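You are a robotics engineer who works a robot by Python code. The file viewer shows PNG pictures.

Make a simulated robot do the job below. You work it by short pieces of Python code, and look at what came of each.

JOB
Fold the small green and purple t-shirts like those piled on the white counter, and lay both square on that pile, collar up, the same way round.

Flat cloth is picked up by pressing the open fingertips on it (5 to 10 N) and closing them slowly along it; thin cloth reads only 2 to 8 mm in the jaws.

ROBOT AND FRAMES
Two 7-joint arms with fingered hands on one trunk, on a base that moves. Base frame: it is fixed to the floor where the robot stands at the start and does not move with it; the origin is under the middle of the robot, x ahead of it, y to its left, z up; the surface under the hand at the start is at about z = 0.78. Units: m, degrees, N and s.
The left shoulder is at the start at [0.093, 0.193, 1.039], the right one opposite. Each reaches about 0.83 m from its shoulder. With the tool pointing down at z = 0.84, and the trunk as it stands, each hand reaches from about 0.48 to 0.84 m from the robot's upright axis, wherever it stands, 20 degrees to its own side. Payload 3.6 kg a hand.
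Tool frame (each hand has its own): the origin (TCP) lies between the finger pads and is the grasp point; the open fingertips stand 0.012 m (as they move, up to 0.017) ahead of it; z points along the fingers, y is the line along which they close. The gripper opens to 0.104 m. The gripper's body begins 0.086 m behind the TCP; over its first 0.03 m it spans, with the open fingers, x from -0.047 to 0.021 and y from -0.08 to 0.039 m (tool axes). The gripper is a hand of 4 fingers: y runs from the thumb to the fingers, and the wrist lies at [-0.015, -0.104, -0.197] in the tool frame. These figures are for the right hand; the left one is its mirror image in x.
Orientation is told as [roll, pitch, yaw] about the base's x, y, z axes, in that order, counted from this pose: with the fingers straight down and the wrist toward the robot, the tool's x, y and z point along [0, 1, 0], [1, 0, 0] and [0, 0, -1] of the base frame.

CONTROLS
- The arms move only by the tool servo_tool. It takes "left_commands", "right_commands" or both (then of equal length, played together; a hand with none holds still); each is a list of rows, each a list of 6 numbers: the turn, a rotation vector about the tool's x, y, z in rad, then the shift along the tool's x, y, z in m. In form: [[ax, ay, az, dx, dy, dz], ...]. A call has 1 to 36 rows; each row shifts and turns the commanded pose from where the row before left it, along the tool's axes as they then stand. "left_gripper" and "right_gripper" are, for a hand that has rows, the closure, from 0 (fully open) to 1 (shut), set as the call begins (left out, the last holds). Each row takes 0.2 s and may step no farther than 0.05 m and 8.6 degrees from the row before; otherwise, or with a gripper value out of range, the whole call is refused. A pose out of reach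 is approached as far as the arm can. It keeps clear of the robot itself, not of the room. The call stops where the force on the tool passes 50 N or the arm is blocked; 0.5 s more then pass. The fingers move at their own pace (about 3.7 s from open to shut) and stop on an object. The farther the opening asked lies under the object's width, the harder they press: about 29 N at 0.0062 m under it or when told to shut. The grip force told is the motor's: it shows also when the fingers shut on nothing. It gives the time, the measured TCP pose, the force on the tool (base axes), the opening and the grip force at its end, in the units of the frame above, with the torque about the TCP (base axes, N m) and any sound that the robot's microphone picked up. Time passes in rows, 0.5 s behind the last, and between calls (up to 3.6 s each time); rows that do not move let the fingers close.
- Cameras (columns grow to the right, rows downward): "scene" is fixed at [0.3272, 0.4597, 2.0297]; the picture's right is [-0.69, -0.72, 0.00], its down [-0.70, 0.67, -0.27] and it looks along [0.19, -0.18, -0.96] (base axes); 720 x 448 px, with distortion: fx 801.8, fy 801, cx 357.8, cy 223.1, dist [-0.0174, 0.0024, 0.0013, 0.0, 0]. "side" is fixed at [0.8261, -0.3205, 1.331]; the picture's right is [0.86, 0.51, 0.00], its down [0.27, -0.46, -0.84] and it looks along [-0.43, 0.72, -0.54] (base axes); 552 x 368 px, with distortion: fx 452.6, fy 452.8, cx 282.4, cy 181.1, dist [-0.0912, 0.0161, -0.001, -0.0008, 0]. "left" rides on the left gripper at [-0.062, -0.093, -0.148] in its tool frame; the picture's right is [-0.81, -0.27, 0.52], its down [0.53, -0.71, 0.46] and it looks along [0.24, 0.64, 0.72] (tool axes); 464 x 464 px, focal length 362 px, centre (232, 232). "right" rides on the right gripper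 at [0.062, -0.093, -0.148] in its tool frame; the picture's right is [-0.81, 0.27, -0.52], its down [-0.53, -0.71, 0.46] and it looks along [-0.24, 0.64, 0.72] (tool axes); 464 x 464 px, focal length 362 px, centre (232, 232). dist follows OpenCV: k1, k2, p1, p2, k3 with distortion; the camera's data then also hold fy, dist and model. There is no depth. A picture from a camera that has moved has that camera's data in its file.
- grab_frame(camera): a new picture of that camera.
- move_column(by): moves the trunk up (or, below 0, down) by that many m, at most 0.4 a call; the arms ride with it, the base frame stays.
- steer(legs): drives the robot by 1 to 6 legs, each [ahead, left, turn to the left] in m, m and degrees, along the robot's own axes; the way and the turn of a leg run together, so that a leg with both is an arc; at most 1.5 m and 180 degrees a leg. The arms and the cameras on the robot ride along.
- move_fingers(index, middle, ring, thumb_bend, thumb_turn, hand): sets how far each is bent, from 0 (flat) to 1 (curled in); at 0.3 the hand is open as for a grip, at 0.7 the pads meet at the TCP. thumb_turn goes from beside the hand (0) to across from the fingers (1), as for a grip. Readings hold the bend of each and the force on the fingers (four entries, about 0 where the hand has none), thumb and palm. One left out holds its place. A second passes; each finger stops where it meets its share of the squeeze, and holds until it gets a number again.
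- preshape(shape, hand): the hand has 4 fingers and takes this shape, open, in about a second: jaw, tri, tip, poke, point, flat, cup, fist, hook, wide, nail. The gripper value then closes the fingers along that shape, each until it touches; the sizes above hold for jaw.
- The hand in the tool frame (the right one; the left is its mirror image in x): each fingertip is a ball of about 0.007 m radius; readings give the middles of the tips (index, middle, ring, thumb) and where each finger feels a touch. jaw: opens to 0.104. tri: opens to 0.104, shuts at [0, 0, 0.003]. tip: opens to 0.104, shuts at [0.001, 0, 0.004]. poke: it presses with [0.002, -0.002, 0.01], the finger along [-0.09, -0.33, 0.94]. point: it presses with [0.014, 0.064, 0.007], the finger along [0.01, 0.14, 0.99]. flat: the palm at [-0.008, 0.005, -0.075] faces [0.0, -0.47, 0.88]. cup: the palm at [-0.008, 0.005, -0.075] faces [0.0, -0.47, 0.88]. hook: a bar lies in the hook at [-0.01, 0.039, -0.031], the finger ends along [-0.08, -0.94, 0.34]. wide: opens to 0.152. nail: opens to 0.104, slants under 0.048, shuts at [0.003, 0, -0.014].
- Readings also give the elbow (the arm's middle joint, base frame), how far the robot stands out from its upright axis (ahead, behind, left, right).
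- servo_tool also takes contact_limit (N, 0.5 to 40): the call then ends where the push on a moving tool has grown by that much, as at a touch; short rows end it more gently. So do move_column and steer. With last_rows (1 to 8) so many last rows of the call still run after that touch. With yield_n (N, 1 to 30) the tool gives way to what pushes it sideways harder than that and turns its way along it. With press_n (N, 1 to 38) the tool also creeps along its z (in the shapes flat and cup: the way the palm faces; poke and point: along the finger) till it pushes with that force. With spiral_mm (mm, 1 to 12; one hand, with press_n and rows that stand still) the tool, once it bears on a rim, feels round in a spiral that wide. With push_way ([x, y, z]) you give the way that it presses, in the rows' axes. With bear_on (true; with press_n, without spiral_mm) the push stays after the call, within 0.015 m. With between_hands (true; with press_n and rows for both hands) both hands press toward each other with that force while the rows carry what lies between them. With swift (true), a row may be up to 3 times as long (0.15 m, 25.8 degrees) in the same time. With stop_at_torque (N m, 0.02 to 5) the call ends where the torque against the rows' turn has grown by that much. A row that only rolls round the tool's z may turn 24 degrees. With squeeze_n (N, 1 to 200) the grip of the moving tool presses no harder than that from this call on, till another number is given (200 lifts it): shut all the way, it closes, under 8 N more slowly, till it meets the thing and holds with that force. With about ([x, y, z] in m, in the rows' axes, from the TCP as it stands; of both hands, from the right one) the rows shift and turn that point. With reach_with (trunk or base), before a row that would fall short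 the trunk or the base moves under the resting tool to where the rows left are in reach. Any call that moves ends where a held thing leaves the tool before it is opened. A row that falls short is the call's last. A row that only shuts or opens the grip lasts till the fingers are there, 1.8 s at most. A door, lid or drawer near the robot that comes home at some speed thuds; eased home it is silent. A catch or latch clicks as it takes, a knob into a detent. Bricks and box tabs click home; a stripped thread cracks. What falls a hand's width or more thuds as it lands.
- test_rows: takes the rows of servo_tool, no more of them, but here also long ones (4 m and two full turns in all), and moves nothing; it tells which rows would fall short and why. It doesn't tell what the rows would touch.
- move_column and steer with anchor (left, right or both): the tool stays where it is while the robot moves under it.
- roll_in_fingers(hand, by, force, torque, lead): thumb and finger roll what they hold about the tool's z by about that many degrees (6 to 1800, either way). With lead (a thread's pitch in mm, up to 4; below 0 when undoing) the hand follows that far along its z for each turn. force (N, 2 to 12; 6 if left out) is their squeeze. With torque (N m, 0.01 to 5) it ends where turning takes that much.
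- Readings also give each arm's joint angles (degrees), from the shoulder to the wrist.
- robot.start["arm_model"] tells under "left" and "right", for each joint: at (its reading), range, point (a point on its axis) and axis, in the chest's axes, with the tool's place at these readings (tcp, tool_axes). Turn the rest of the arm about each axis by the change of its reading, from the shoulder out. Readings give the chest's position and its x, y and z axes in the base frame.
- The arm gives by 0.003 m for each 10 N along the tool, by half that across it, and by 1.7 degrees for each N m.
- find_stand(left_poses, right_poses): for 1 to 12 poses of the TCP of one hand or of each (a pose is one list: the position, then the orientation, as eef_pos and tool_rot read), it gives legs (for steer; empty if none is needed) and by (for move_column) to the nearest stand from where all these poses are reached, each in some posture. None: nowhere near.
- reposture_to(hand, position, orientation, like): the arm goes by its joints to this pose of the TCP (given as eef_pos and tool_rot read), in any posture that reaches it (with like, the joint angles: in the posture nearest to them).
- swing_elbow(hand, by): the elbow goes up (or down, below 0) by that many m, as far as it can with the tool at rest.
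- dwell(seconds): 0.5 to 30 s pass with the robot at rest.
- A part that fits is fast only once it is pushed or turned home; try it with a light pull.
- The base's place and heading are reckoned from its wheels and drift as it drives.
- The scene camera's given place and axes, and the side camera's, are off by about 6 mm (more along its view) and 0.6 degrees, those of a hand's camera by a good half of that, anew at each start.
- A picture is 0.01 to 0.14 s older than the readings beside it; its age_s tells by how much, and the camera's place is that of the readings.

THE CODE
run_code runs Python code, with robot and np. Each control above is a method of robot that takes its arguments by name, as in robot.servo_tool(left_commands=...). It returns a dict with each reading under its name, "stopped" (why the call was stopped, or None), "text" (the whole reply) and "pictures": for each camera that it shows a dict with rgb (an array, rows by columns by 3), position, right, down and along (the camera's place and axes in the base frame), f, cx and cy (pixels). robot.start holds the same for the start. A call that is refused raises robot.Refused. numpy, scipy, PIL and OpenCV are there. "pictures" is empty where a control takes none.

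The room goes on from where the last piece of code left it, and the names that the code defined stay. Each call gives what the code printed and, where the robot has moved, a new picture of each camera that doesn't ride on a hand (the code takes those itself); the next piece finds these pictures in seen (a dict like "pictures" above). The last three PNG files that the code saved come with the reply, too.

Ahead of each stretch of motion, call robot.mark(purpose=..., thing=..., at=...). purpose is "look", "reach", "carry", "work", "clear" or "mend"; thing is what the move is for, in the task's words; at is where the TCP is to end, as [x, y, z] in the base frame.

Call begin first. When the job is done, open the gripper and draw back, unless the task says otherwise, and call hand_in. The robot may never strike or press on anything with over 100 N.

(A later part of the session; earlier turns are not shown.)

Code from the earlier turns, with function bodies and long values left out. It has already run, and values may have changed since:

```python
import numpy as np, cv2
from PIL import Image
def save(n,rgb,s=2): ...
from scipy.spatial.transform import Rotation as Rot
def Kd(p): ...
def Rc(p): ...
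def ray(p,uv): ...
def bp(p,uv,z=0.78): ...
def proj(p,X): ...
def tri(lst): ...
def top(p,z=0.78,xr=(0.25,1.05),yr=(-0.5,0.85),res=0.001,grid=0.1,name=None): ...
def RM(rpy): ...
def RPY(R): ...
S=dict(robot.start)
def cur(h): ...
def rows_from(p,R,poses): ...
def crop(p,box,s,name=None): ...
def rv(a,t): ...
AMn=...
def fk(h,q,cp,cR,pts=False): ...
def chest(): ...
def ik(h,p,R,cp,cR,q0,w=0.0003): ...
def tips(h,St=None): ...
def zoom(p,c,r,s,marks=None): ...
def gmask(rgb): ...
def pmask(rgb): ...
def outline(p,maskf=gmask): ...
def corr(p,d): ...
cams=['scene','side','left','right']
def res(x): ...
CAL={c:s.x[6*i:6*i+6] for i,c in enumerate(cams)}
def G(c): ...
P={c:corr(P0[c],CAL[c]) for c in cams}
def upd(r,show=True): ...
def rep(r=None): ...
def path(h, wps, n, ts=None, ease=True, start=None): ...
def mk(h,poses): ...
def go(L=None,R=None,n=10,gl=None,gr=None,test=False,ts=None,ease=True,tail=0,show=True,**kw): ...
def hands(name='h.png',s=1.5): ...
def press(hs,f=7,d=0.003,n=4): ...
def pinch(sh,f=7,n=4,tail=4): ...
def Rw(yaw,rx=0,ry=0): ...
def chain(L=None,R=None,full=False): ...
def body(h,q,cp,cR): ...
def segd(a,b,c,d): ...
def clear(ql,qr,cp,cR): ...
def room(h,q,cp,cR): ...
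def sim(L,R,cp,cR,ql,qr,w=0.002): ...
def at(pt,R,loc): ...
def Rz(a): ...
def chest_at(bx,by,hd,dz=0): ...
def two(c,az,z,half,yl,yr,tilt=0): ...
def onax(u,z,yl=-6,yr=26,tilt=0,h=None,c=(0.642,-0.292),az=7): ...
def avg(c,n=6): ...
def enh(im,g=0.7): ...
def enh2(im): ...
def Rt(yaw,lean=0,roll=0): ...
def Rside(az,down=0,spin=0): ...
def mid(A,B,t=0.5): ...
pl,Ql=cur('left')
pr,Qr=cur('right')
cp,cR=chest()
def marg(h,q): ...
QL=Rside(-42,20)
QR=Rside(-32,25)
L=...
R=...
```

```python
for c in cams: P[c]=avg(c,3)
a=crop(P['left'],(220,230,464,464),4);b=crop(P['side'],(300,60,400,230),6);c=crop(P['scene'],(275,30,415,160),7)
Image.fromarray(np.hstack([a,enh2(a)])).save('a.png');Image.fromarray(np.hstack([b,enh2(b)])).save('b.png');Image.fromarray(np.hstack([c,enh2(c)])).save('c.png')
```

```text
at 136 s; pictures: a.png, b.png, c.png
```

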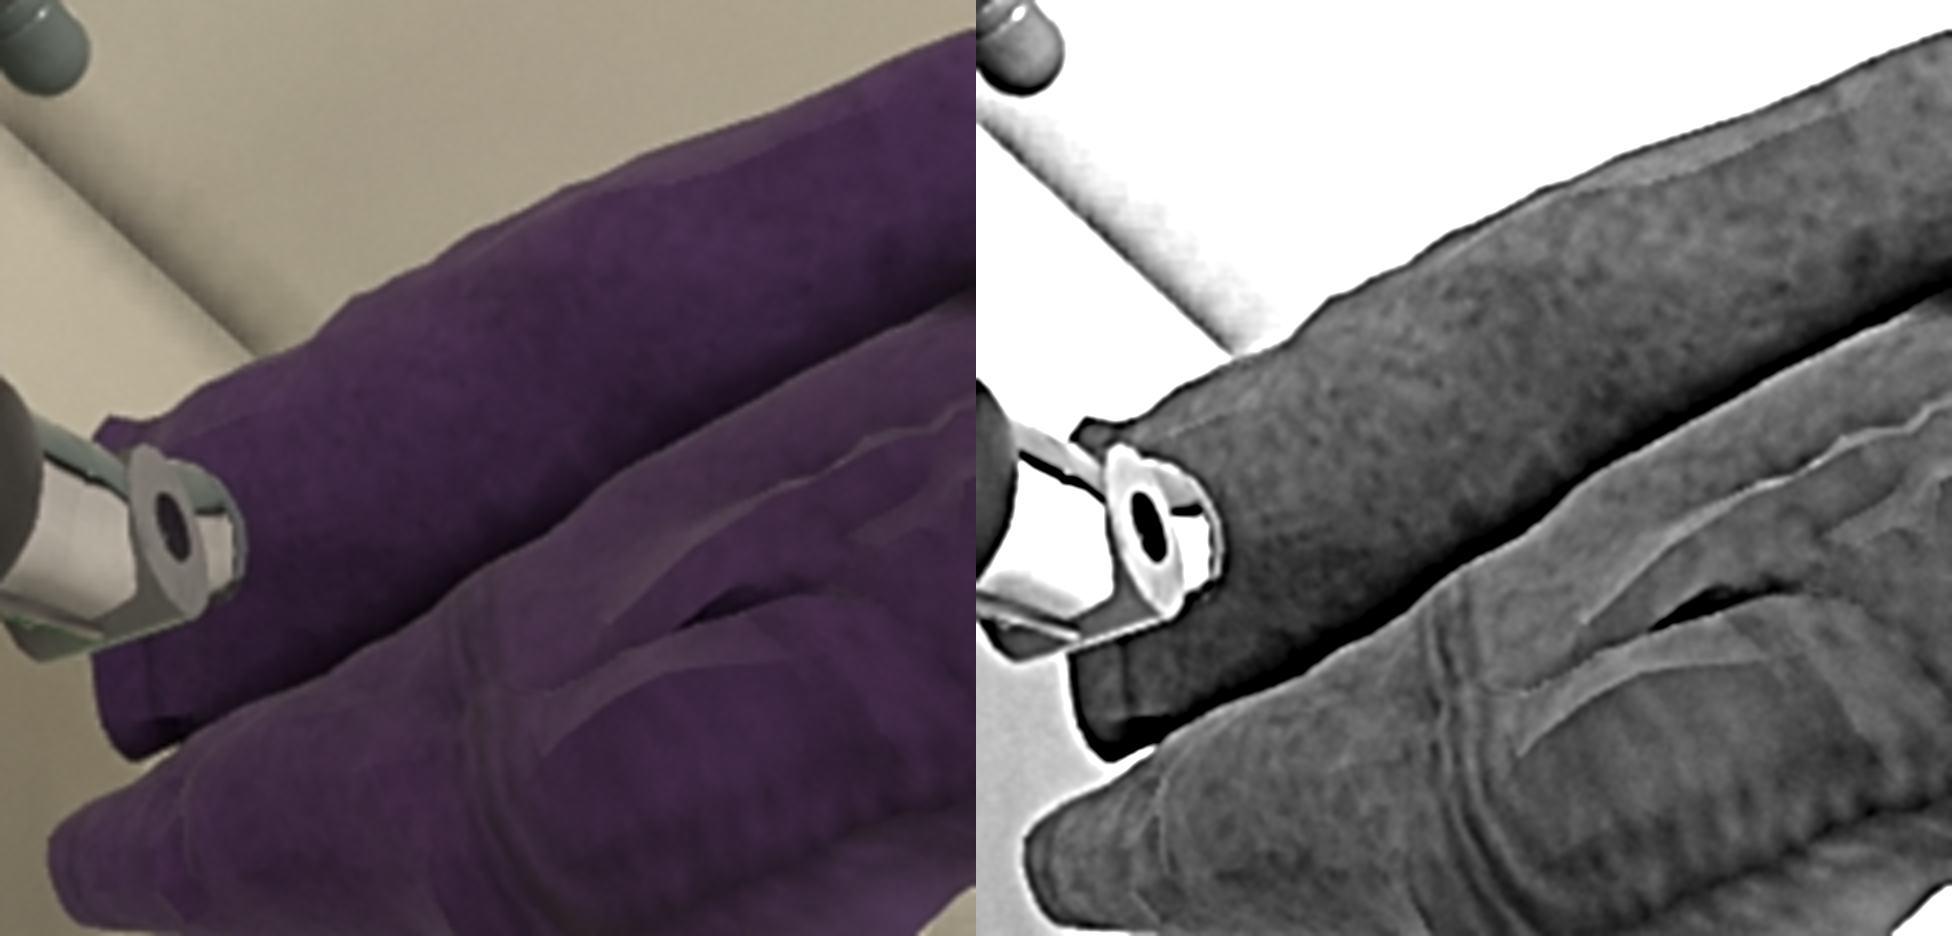

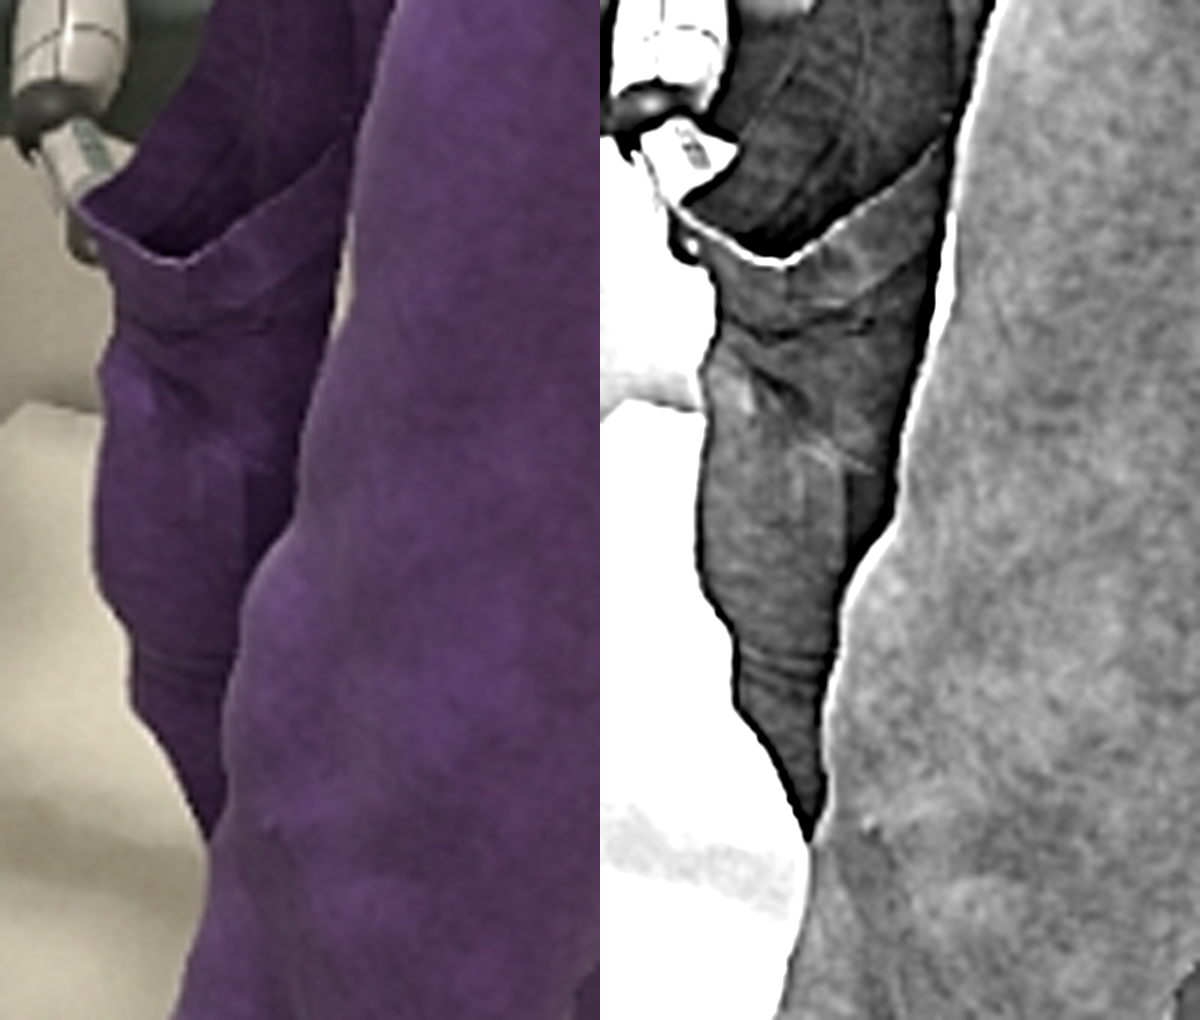

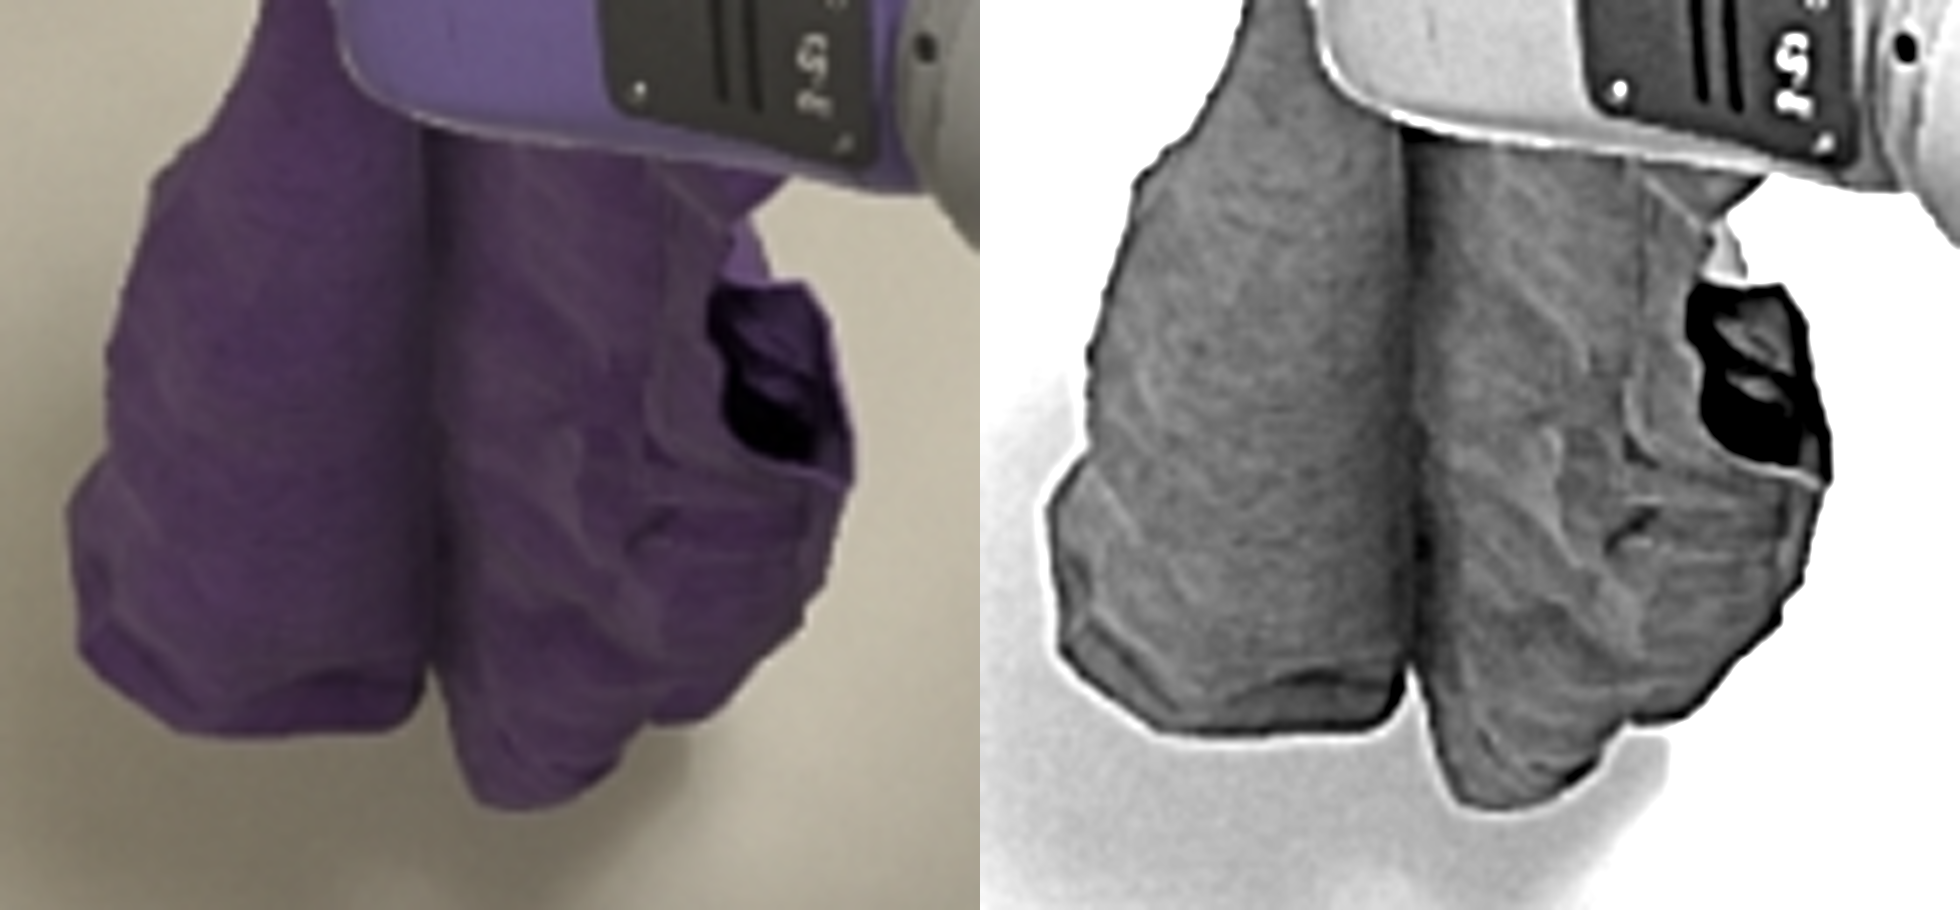

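```python
print('collar tip',tri([(P['side'],(313,94)),(P['scene'],(396,99.3))]))
J2,e=tri([(P['left'],(365,465)),(P['side'],(322.5,169.5))]);print('junction',J2,e,proj(P['scene'],J2))
print('back ridge at seam',tri([(P['left'],(339,404)),(P['scene'],(275+500/7,30+800/7))]))
print('back dent',tri([(P['left'],(220+760/4,230+598/4)),(P['scene'],(275+540/7,30+600/7))]))
print('back dent2',tri([(P['left'],(220+890/4,230+740/4)),(P['scene'],(275+655/7,30+525/7))]))
z=J2[2]
for c,uvs in [('left',[(336,380),(339,404),(343,440),(365,465)]),('scene',[(338,127),(341,142),(350,145.5),(366,137),(375,132),(390,118)]),('side',[(322,169),(338,171)])]:
    print(c,bp(P[c],uvs,z).round(3).tolist())
```

```text
collar tip (array([0.59134721, 0.14454948, 1.12102769]), [array([-0.6,  0. ]), array([-0.6, -0.2])])
junction [0.6173351  0.14184144 1.02427806] [array([ 1.1, 11.8]), array([ 4.1, -1.6])] [[380.20524724 114.61513707]]
back ridge at seam (array([0.60410058, 0.20413729, 1.05907734]), [array([-12.8, -16.6]), array([ 7. , -2.6])])
back dent (array([0.61961435, 0.18380049, 1.08910743]), [array([-8.5, -9.8]), array([ 4.3, -1.3])])
back dent2 (array([0.61629947, 0.16053454, 1.08909476]), [array([-5.9, -7.4]), array([ 2.9, -0.6])])
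left [[0.667, 0.175, 1.024], [0.649, 0.169, 1.024], [0.626, 0.162, 1.024], [0.624, 0.143, 1.024]]
scene [[0.644, 0.195, 1.024], [0.625, 0.207, 1.024], [0.613, 0.202, 1.024], [0.607, 0.178, 1.024], [0.604, 0.164, 1.024], [0.605, 0.136, 1.024]]
side [[0.613, 0.136, 1.024], [0.634, 0.142, 1.024]]
at 136 s; pictures: none, as the robot has not moved
```

```python
ims=[]
pts=np.vstack([tips('left'),P['left']['position']])
u=proj(P['scene'],pts); ims.append(zoom(P['scene'],(350,215),90,5,u)); print(u.round(1))
u=proj(P['side'],pts); ims.append(zoom(P['side'],(290,80),90,5,u)); print(u.round(1))
Image.fromarray(np.hstack(ims)).save('a.png')
# back wall line in both frames
print(bp(P['left'],[(222,262),(283,317),(0,137),(78,128)],0.78).round(3), bp(P['scene'],[(0,189),(215,0)],0.78).round(3), bp(P['side'],[(305,127),(550,183)],0.78).round(3))
```

```text
[[294.2 176.9]
 [294.6 184.7]
 [296.2 194.6]
 [350.5 178.9]
 [403.1 247. ]]
[[372.7  97.2]
 [370.6 105.6]
 [366.6 111.5]
 [328.2 105.2]
 [268.6  13.9]]
[[1.045 0.312 0.78 ]
 [1.058 0.15  0.78 ]
 [0.851 0.698 0.78 ]
 [1.025 0.708 0.78 ]] [[1.025 0.607 0.78 ]
 [1.044 0.123 0.78 ]] [[0.308 0.67  0.78 ]
 [0.926 0.708 0.78 ]]
at 136 s; pictures: a.png
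```

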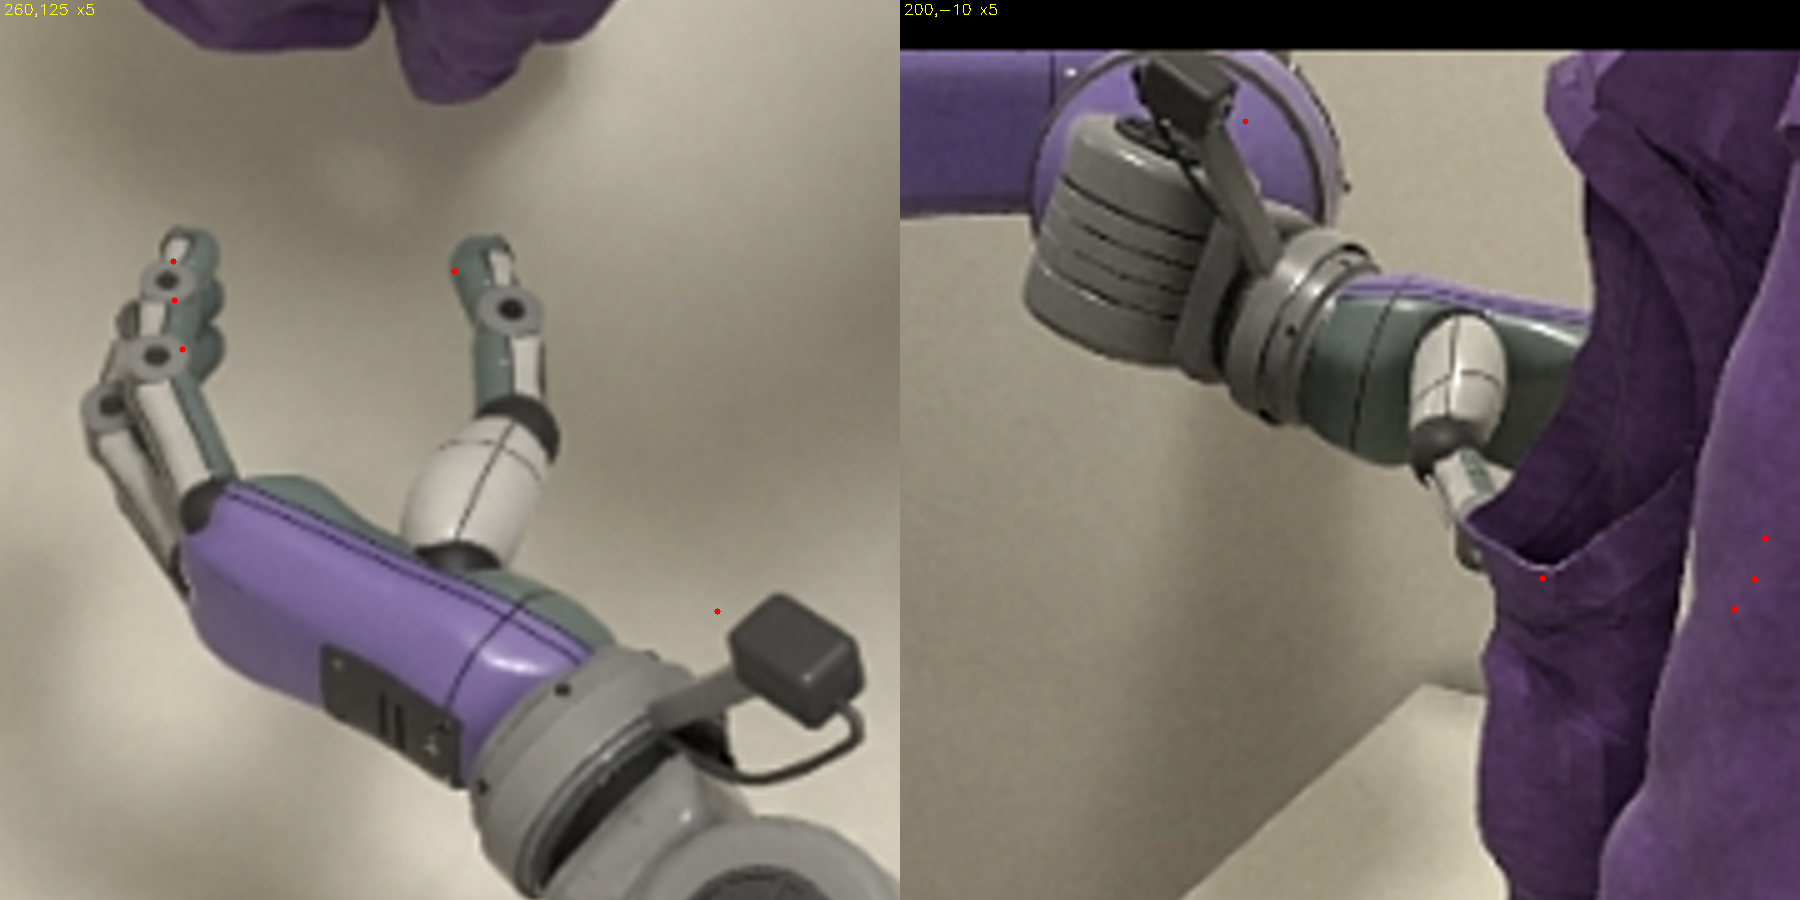

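```python
OFF=np.array([0.002,0.006,0.])
def G(c):
    p=corr(robot.grab_frame(camera=c)['pictures'][c],CAL[c])
    if c in('scene','side'): p['position']=p['position']+OFF
    return p
for c in cams: P[c]=avg(c,2)
print('collar tip',tri([(P['side'],(313,94)),(P['scene'],(396,99.3))]))
for su in [(322,169.5),(326,170),(330,170.5)]:
    J2,e=tri([(P['left'],(365,465)),(P['side'],su)]);print('junction',J2,e,proj(P['scene'],J2))
for z in [1.02,1.035,1.05]:
  print(z)
  for c,uvs in [('left',[(336,380),(339,404),(343,440),(365,465)]),('scene',[(338,127),(341,142),(350,145.5),(366,137),(375,132),(390,118)]),('side',[(322,169),(338,171)])]:
    print('  ',c,bp(P[c],uvs,z)[:,:2].round(3).tolist())
a=crop(P['left'],(220,230,464,464),4);Image.fromarray(enh2(a)).save('a.png')
```

```text
collar tip (array([0.59334721, 0.15054948, 1.12102769]), [array([-0.6,  0. ]), array([-0.6, -0.2])])
junction [0.61848047 0.14343501 1.02542177] [array([0.7, 7.4]), array([ 2.6, -1. ])] [[383.01163211 112.61822301]]
junction [0.62193819 0.14342907 1.02475052] [array([0.2, 2.7]), array([ 1. , -0.4])] [[381.21895045 111.10040588]]
junction [0.6254045  0.14338564 1.02409573] [array([-0.1, -1.8]), array([-0.7,  0.3])] [[379.44644271 109.55954789]]
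1.02
   left [[0.674, 0.172], [0.655, 0.166], [0.631, 0.158], [0.629, 0.139]]
   scene [[0.647, 0.2], [0.628, 0.212], [0.616, 0.207], [0.61, 0.183], [0.607, 0.169], [0.608, 0.14]]
   side [[0.612, 0.149], [0.633, 0.155]]
1.035
   left [[0.651, 0.182], [0.635, 0.177], [0.613, 0.17], [0.611, 0.153]]
   scene [[0.642, 0.204], [0.624, 0.216], [0.612, 0.211], [0.606, 0.187], [0.603, 0.174], [0.604, 0.145]]
   side [[0.623, 0.126], [0.642, 0.132]]
1.05
   left [[0.629, 0.193], [0.614, 0.188], [0.595, 0.182], [0.593, 0.167]]
   scene [[0.638, 0.208], [0.62, 0.22], [0.608, 0.215], [0.602, 0.191], [0.599, 0.178], [0.6, 0.15]]
   side [[0.633, 0.104], [0.651, 0.11]]
at 136 s; pictures: a.png
```

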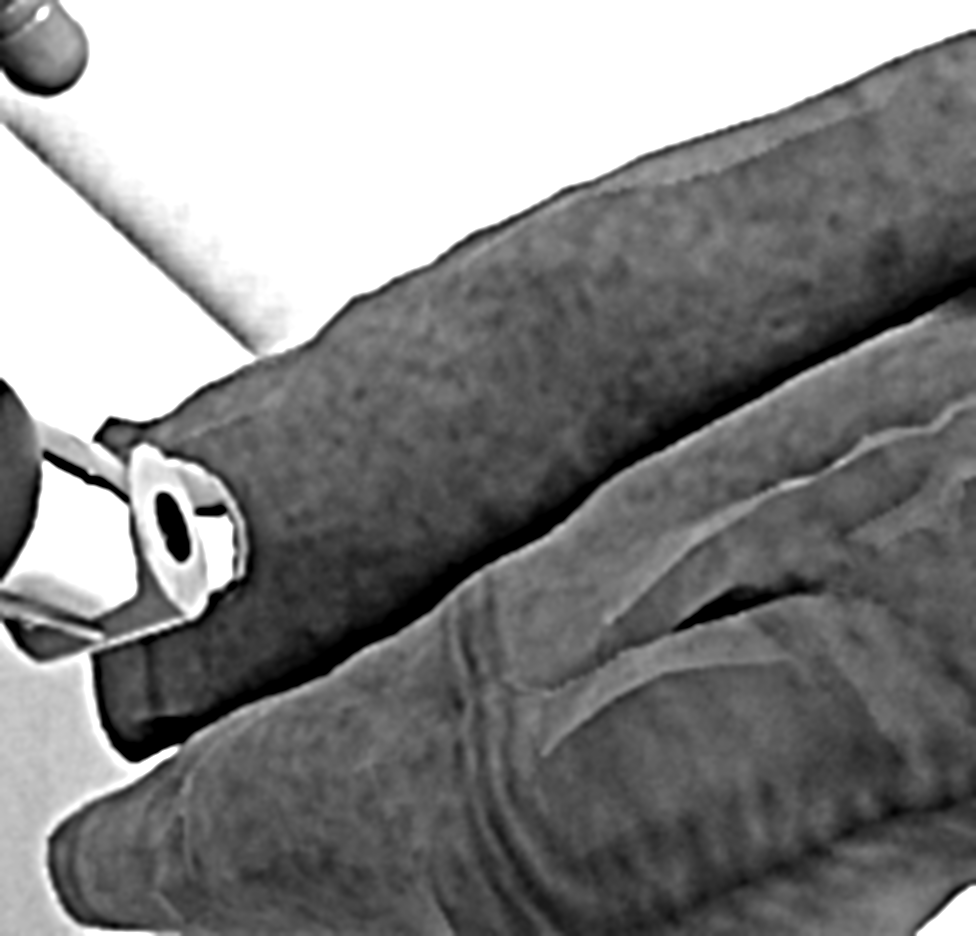

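```python
QR=Rside(-72,45);QL=Rside(-33,18)
R=[([0.67,0.085,1.275],QR)];L=[([0.555,0.185,1.045],QL)]
print(chain(L+[([0.645,0.11,1.01],QL)],R+R)); sim(L+[([0.645,0.11,1.01],QL)],R+R,*chest(),S['left_joint angles'],S['right_joint angles'])
```

```text
['left hand would fall short: row 1 (row 1: joint 4 at its end (1 is at the shoulder); short by 0.056 m and 5.0 degrees; another posture of the arm reaches the last pose; with reach_with the robot looks for a place from which the rows are in reach)']
18 0 [  95   40  -77  142   -3 -103  158] [ 153    0  -84   58   57 -105   15] [0.161 6.    2.   ] (np.float64(0.202), np.float64(0.158)) (np.float64(0.307), np.float64(0.355))
0 0 [ 95  26 -80 120  -6 -94 160] [ 153    0  -84   58   57 -105   15] [0.168 6.    2.   ] (np.float64(0.188), np.float64(0.222)) (np.float64(0.307), np.float64(0.355))
at 136 s; pictures: scene, side
```

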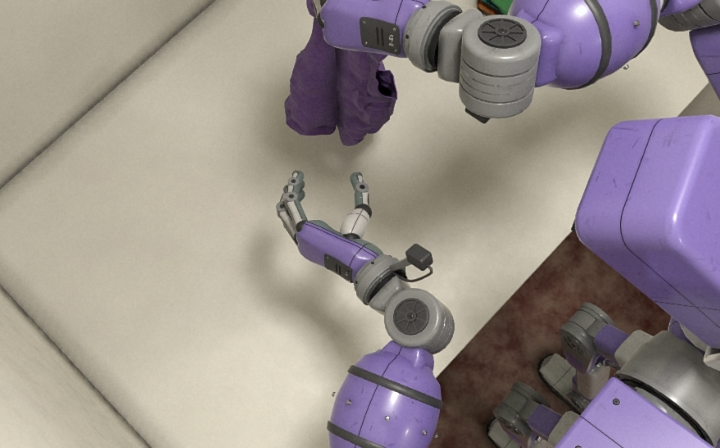

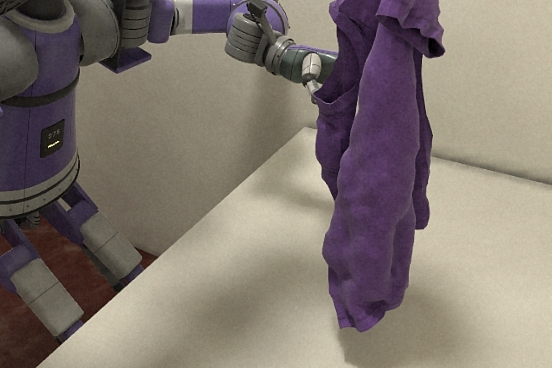

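```python
QR=Rside(-74,45);QL=Rside(-40,18)
R=[([0.685,0.075,1.27],QR)];L=[([0.585,0.205,1.035],QL)]
print(chain(L+[([0.655,0.10,1.005],QL)],R+R))
robot.mark(purpose='reach',thing='purple t-shirt',at=L[-1][0])
go(L=L,R=R,n=12,tail=3)
for c in cams: P[c]=avg(c,2)
a=crop(P['left'],(200,200,464,464),4);b=crop(P['side'],(290,60,420,260),5);c=crop(P['scene'],(290,0,440,150),6)
Image.fromarray(np.hstack([a,enh2(a)])).save('a.png');Image.fromarray(np.hstack([b,enh2(b)])).save('b.png');Image.fromarray(np.hstack([c,enh2(c)])).save('c.png')
```

```text
ok
t 138.7 stopped None base [0.0626, 0.0776, 4.5] out [0.66, 0.27, 0.5, 0.26] chest [0.1201, 0.0832, 1.1468]
  left [0.5855, 0.2051, 1.0341] [-71.7, 0.1, 49.8] F [-1.5, 1.3, -1.6] op 0.0554 gf 0.1 ff [0.0, 0.0, 0.0, 0.0, 0.0, 0.0] elb [0.291, 0.525, 1.046] q [92.1, 53.5, -72.9, 140.9, 1.3, -80.3, 157.0]
  right [0.6855, 0.0757, 1.2698] [-45.1, 0.0, 16.3] F [0.0, 0.4, -0.5] op 0.0 gf 28.9 ff [0.1, 0.0, 0.1, 0.1, 0.0, 0.1] elb [0.413, -0.057, 1.303] q [152.1, -0.2, -84.8, 54.1, 56.2, -103.4, 13.8]
at 139 s; pictures: scene, side, b.png, c.png
```

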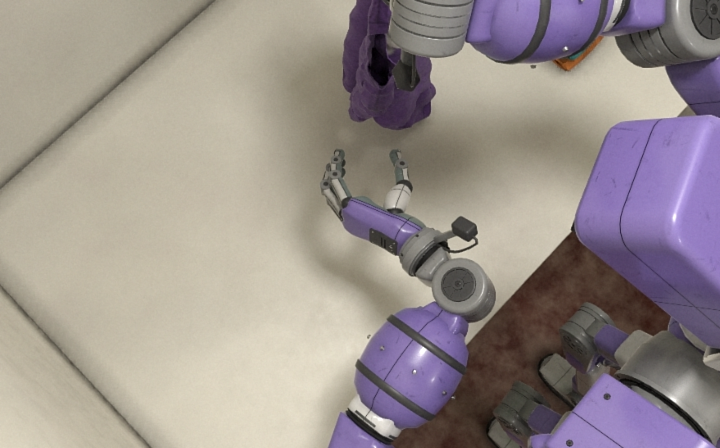

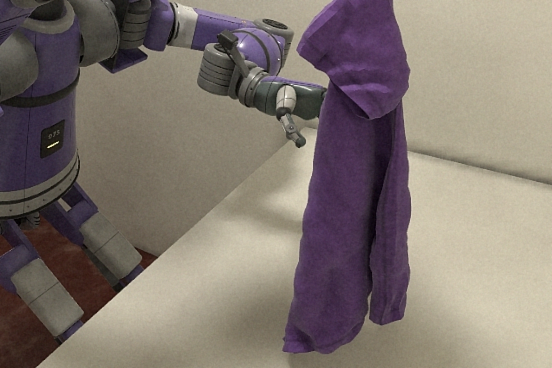

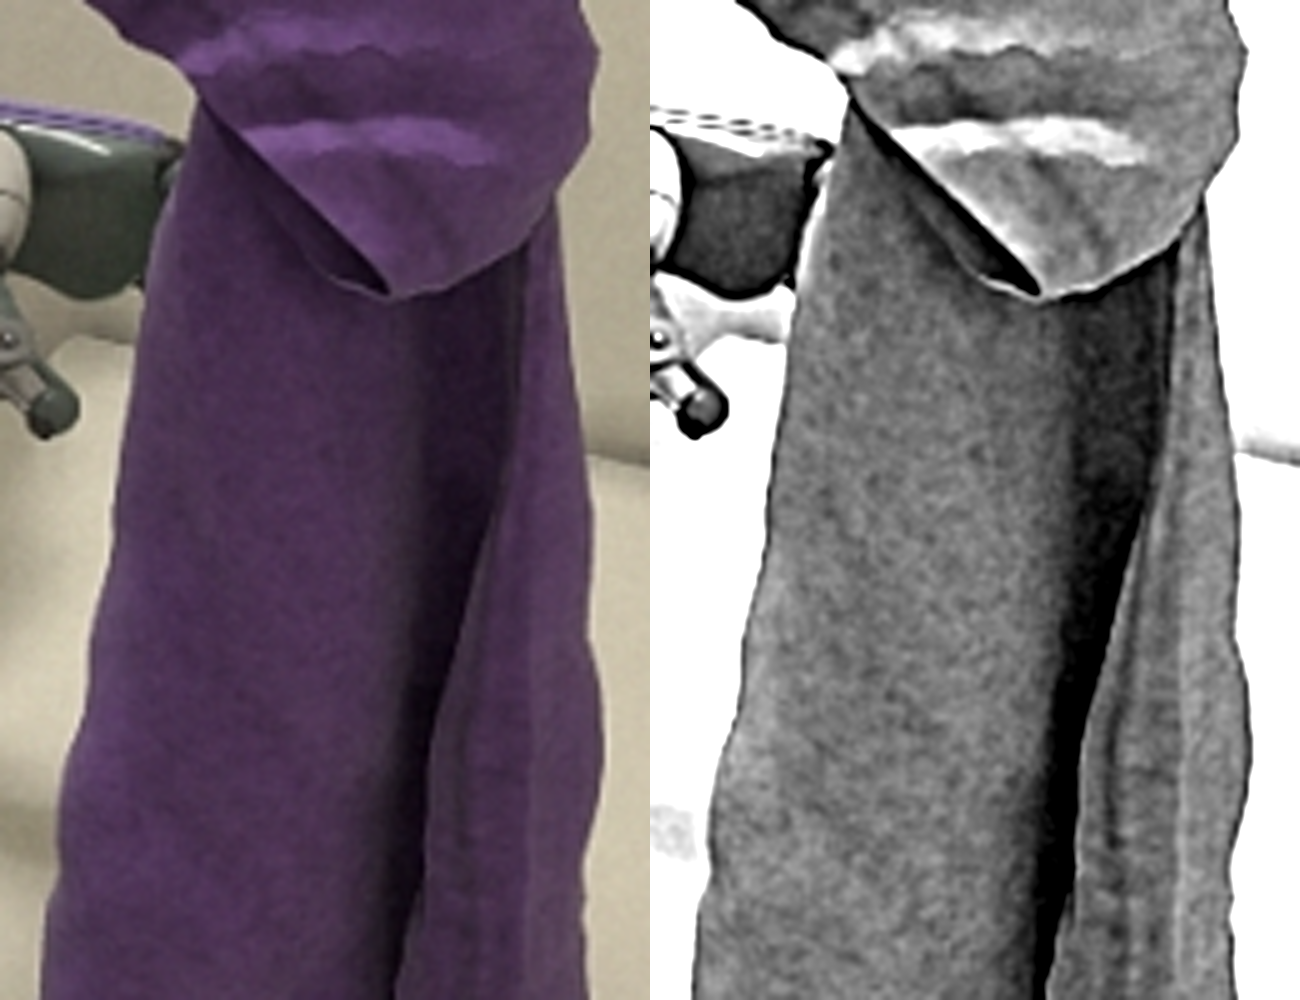

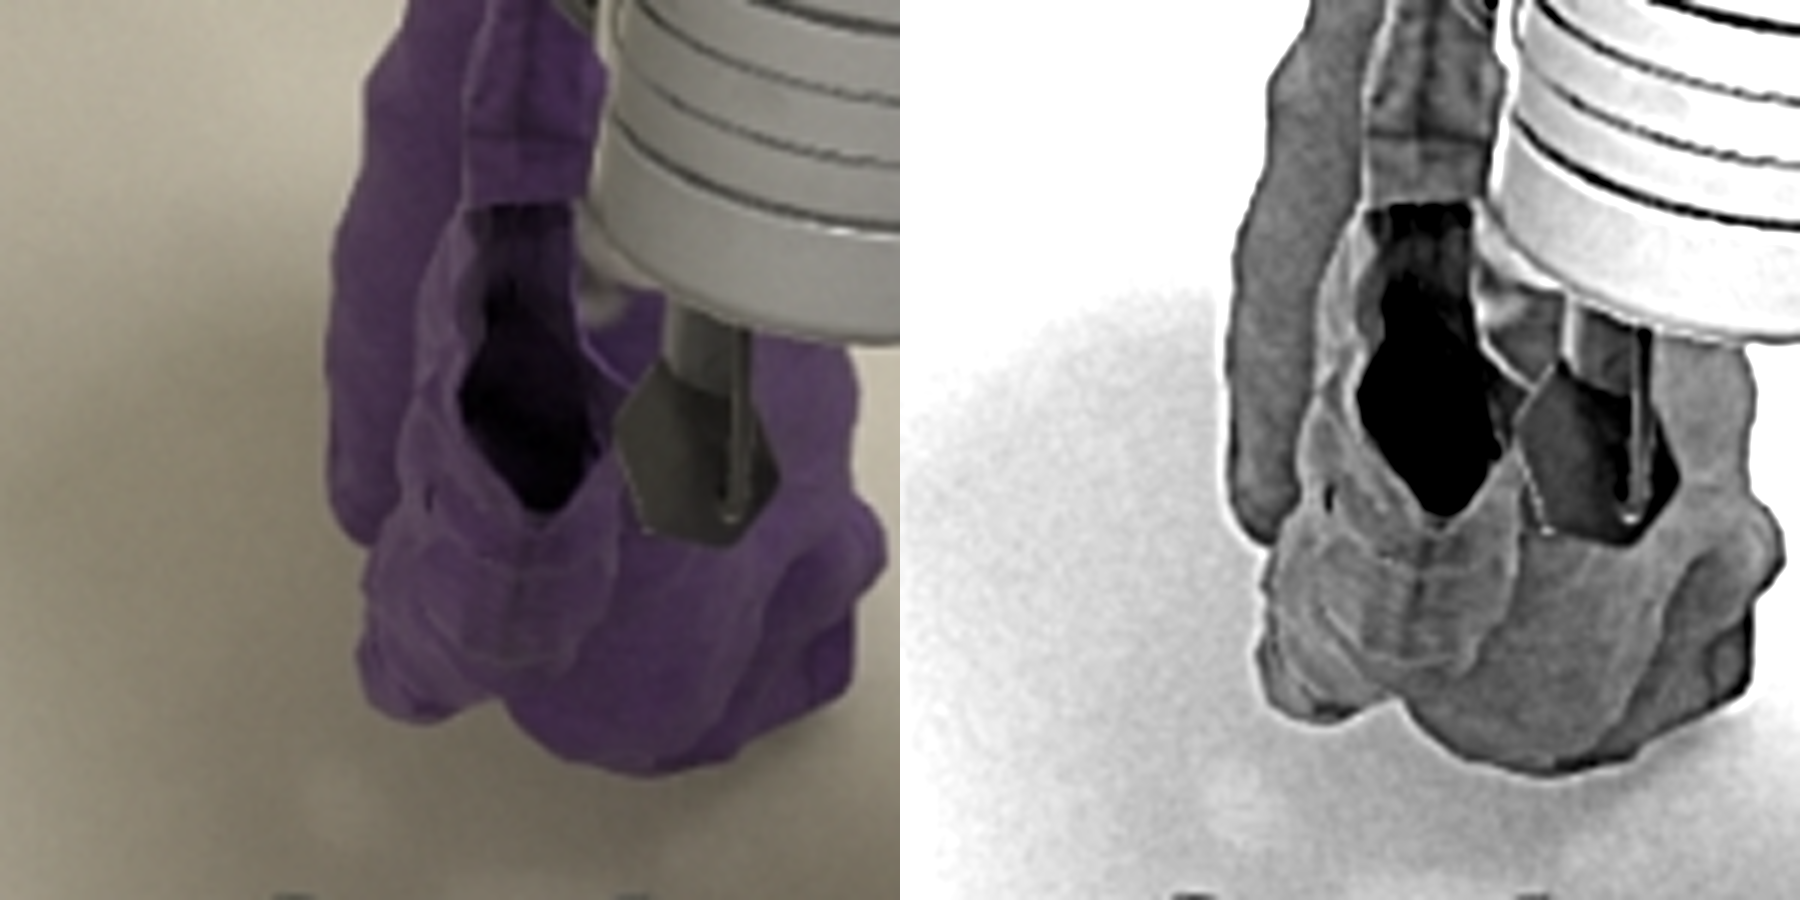

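```python
for c in cams: P[c]=avg(c,2)
a=crop(P['left'],(200,200,464,464),4);c=crop(P['scene'],(290,0,440,150),6)
Image.fromarray(np.hstack([a,enh2(a)])).save('a.png');Image.fromarray(np.hstack([c,enh2(c)])).save('c.png')
```

```text
at 141 s; pictures: c.png
```

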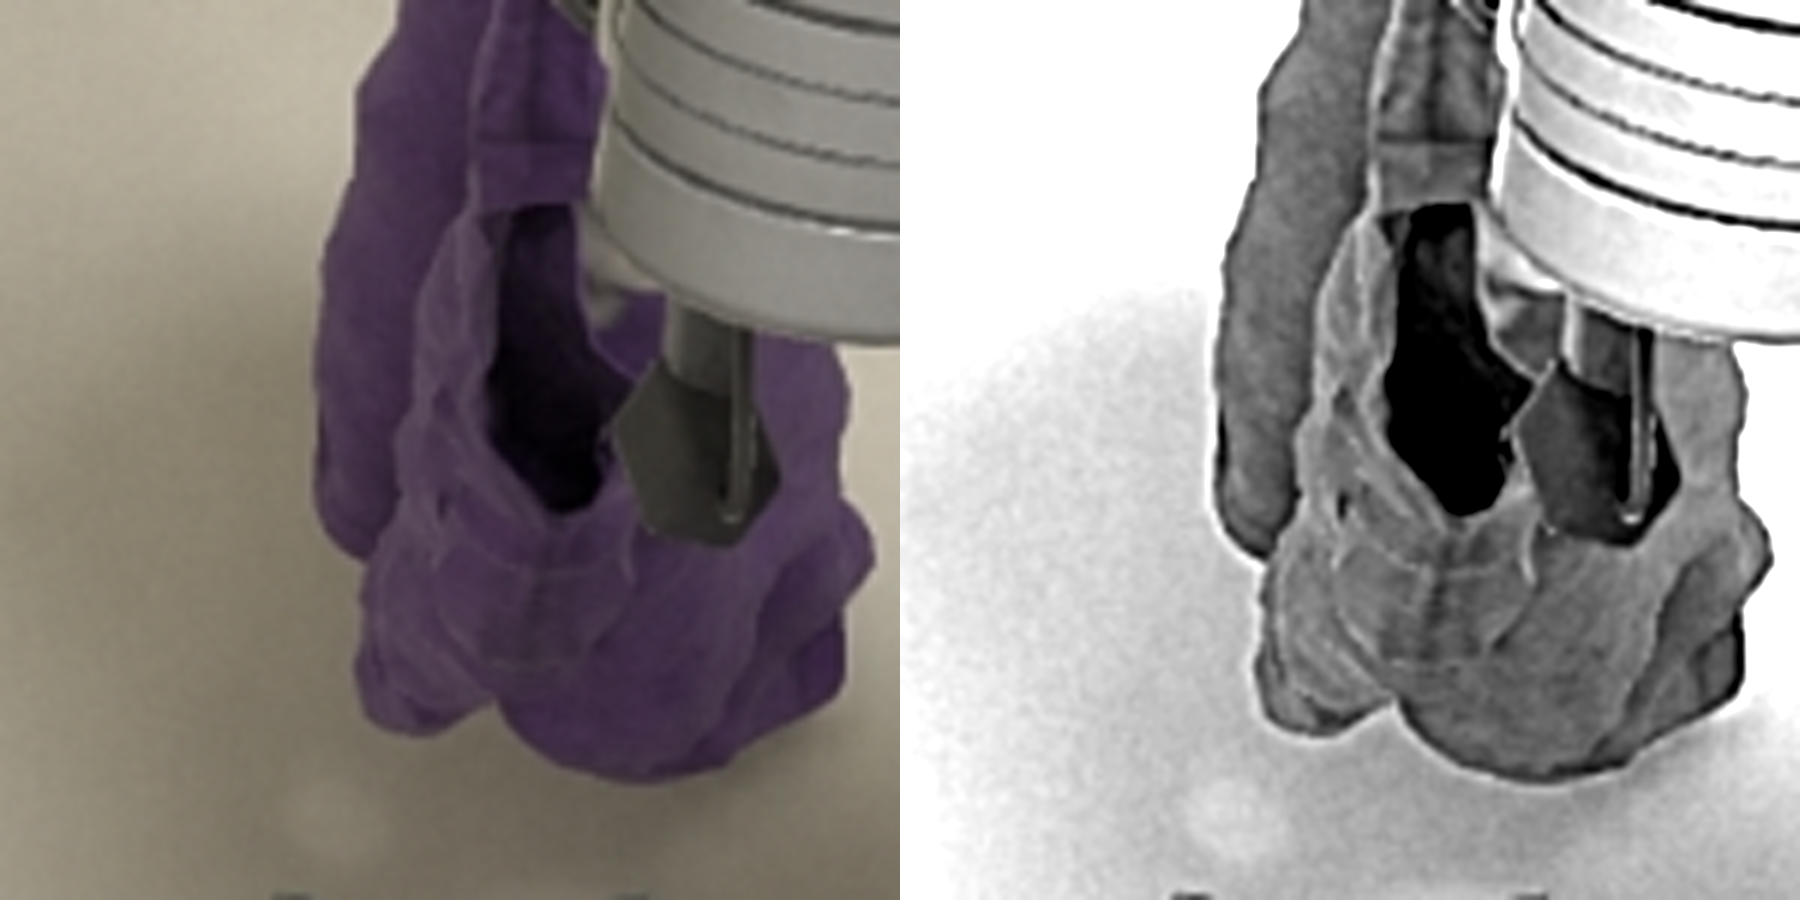

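```python
a=crop(P['left'],(200,200,464,464),4);Image.fromarray(a).save('a.png');Image.fromarray(enh2(a)).save('b.png')
```

```text
at 141 s; pictures: a.png, b.png
```

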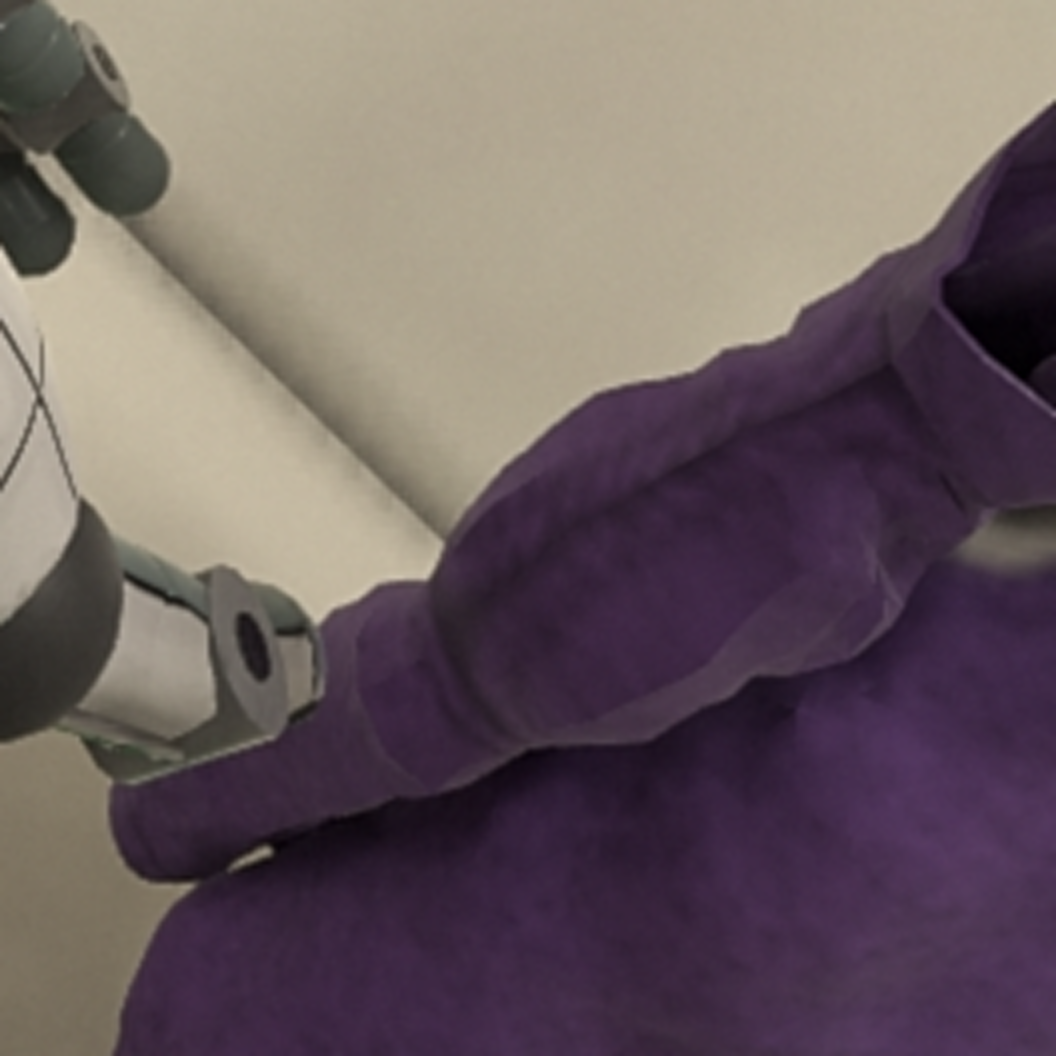

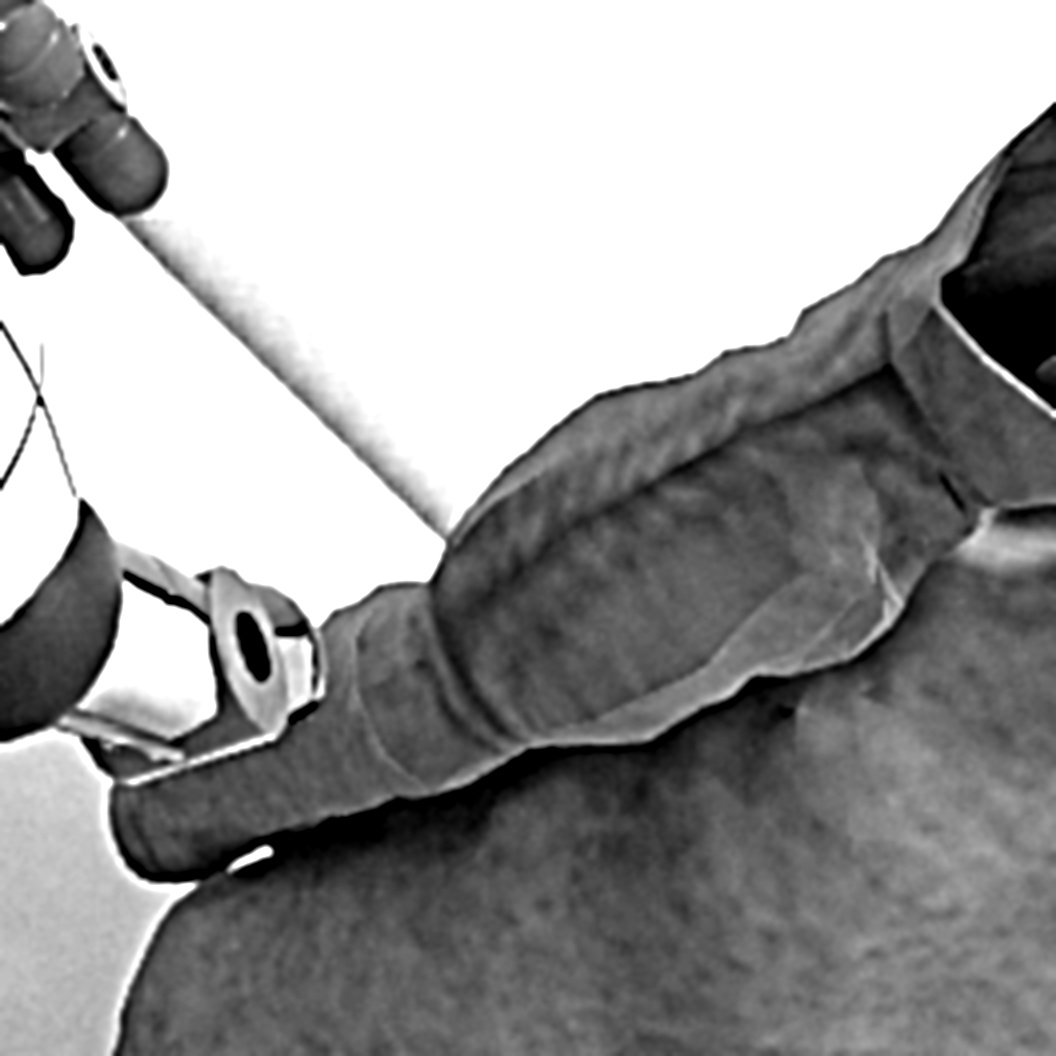

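```python
print('band',tri([(P['left'],(423,291)),(P['scene'],(379,95))]))
print('tip',tri([(P['left'],(435,274)),(P['scene'],(384,85.5))]))
for su in [(376.5,105),(376.5,109)]: print('junction',tri([(P['left'],(310,357.5)),(P['scene'],su)]))
for z in [0.995,1.005,1.015]:
    X=bp(P['left'],[(310,357.5),(308,343),(330,387)],z); print(z,X.round(3).tolist(),proj(P['scene'],X).round(0).tolist())
print(bp(P['scene'],[(350,112),(372,116),(390,108),(396,95),(400,130),(415,110)],1.005).round(3))
```

```text
band (array([0.61788489, 0.14949702, 1.09676381]), [array([-6.9, -5.2]), array([ 2.6, -1.4])])
tip (array([0.6210894 , 0.14544947, 1.10673462]), [array([4.8, 3.3]), array([-1.7,  1. ])])
junction (array([0.63626815, 0.14109483, 1.01395225]), [array([3.5, 2.9]), array([-1.6,  1.2])])
junction (array([0.63094009, 0.14454232, 1.01708045]), [array([1.4, 1.2]), array([-0.6,  0.4])])
0.995 [[0.665, 0.134, 0.995], [0.677, 0.139, 0.995], [0.658, 0.112, 0.995]] [[364.0, 94.0], [355.0, 91.0], [379.0, 88.0]]
1.005 [[0.65, 0.139, 1.005], [0.661, 0.144, 1.005], [0.643, 0.119, 1.005]] [[369.0, 101.0], [361.0, 98.0], [383.0, 95.0]]
1.015 [[0.634, 0.145, 1.015], [0.644, 0.149, 1.015], [0.627, 0.126, 1.015]] [[374.0, 109.0], [367.0, 106.0], [387.0, 103.0]]
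[[0.656 0.169 1.005]
 [0.631 0.151 1.005]
 [0.623 0.125 1.005]
 [0.631 0.105 1.005]
 [0.59  0.138 1.005]
 [0.597 0.102 1.005]]
at 141 s; pictures: none, as the robot has not moved
```

```python
Q=Rside(-42,16); g=np.array([0.651,0.130,1.014])
robot.mark(purpose='reach',thing='purple t-shirt',at=list(g))
go(L=[(g-0.045*Q[:,2],Q),(g,Q)],n=9)
hands('a.png')
crop(P['scene'],(290,0,460,190),5,'b.png')
```

```text
t 142.9 stopped None base [0.0626, 0.0776, 4.5] out [0.66, 0.27, 0.42, 0.26] chest [0.1198, 0.0831, 1.1485]
  left [0.6512, 0.1298, 1.0152] [-74.1, -0.2, 48.1] F [-1.6, 1.8, -1.6] op 0.0554 gf 0.1 ff [0.1, 0.0, 0.0, 0.1, 0.1, 0.0] elb [0.341, 0.447, 0.993] q [85.8, 34.2, -68.7, 122.7, -6.8, -76.0, 151.2]
  right [0.6855, 0.0756, 1.2699] [-45.1, 0.0, 16.3] F [0.1, 0.0, -0.4] op 0.0 gf 28.7 ff [0.1, 0.0, 0.0, 0.0, 0.0, 0.0] elb [0.414, -0.058, 1.304] q [151.8, 0.0, -84.9, 54.5, 56.1, -103.4, 14.0]
at 143 s; pictures: scene, side, a.png, b.png
```

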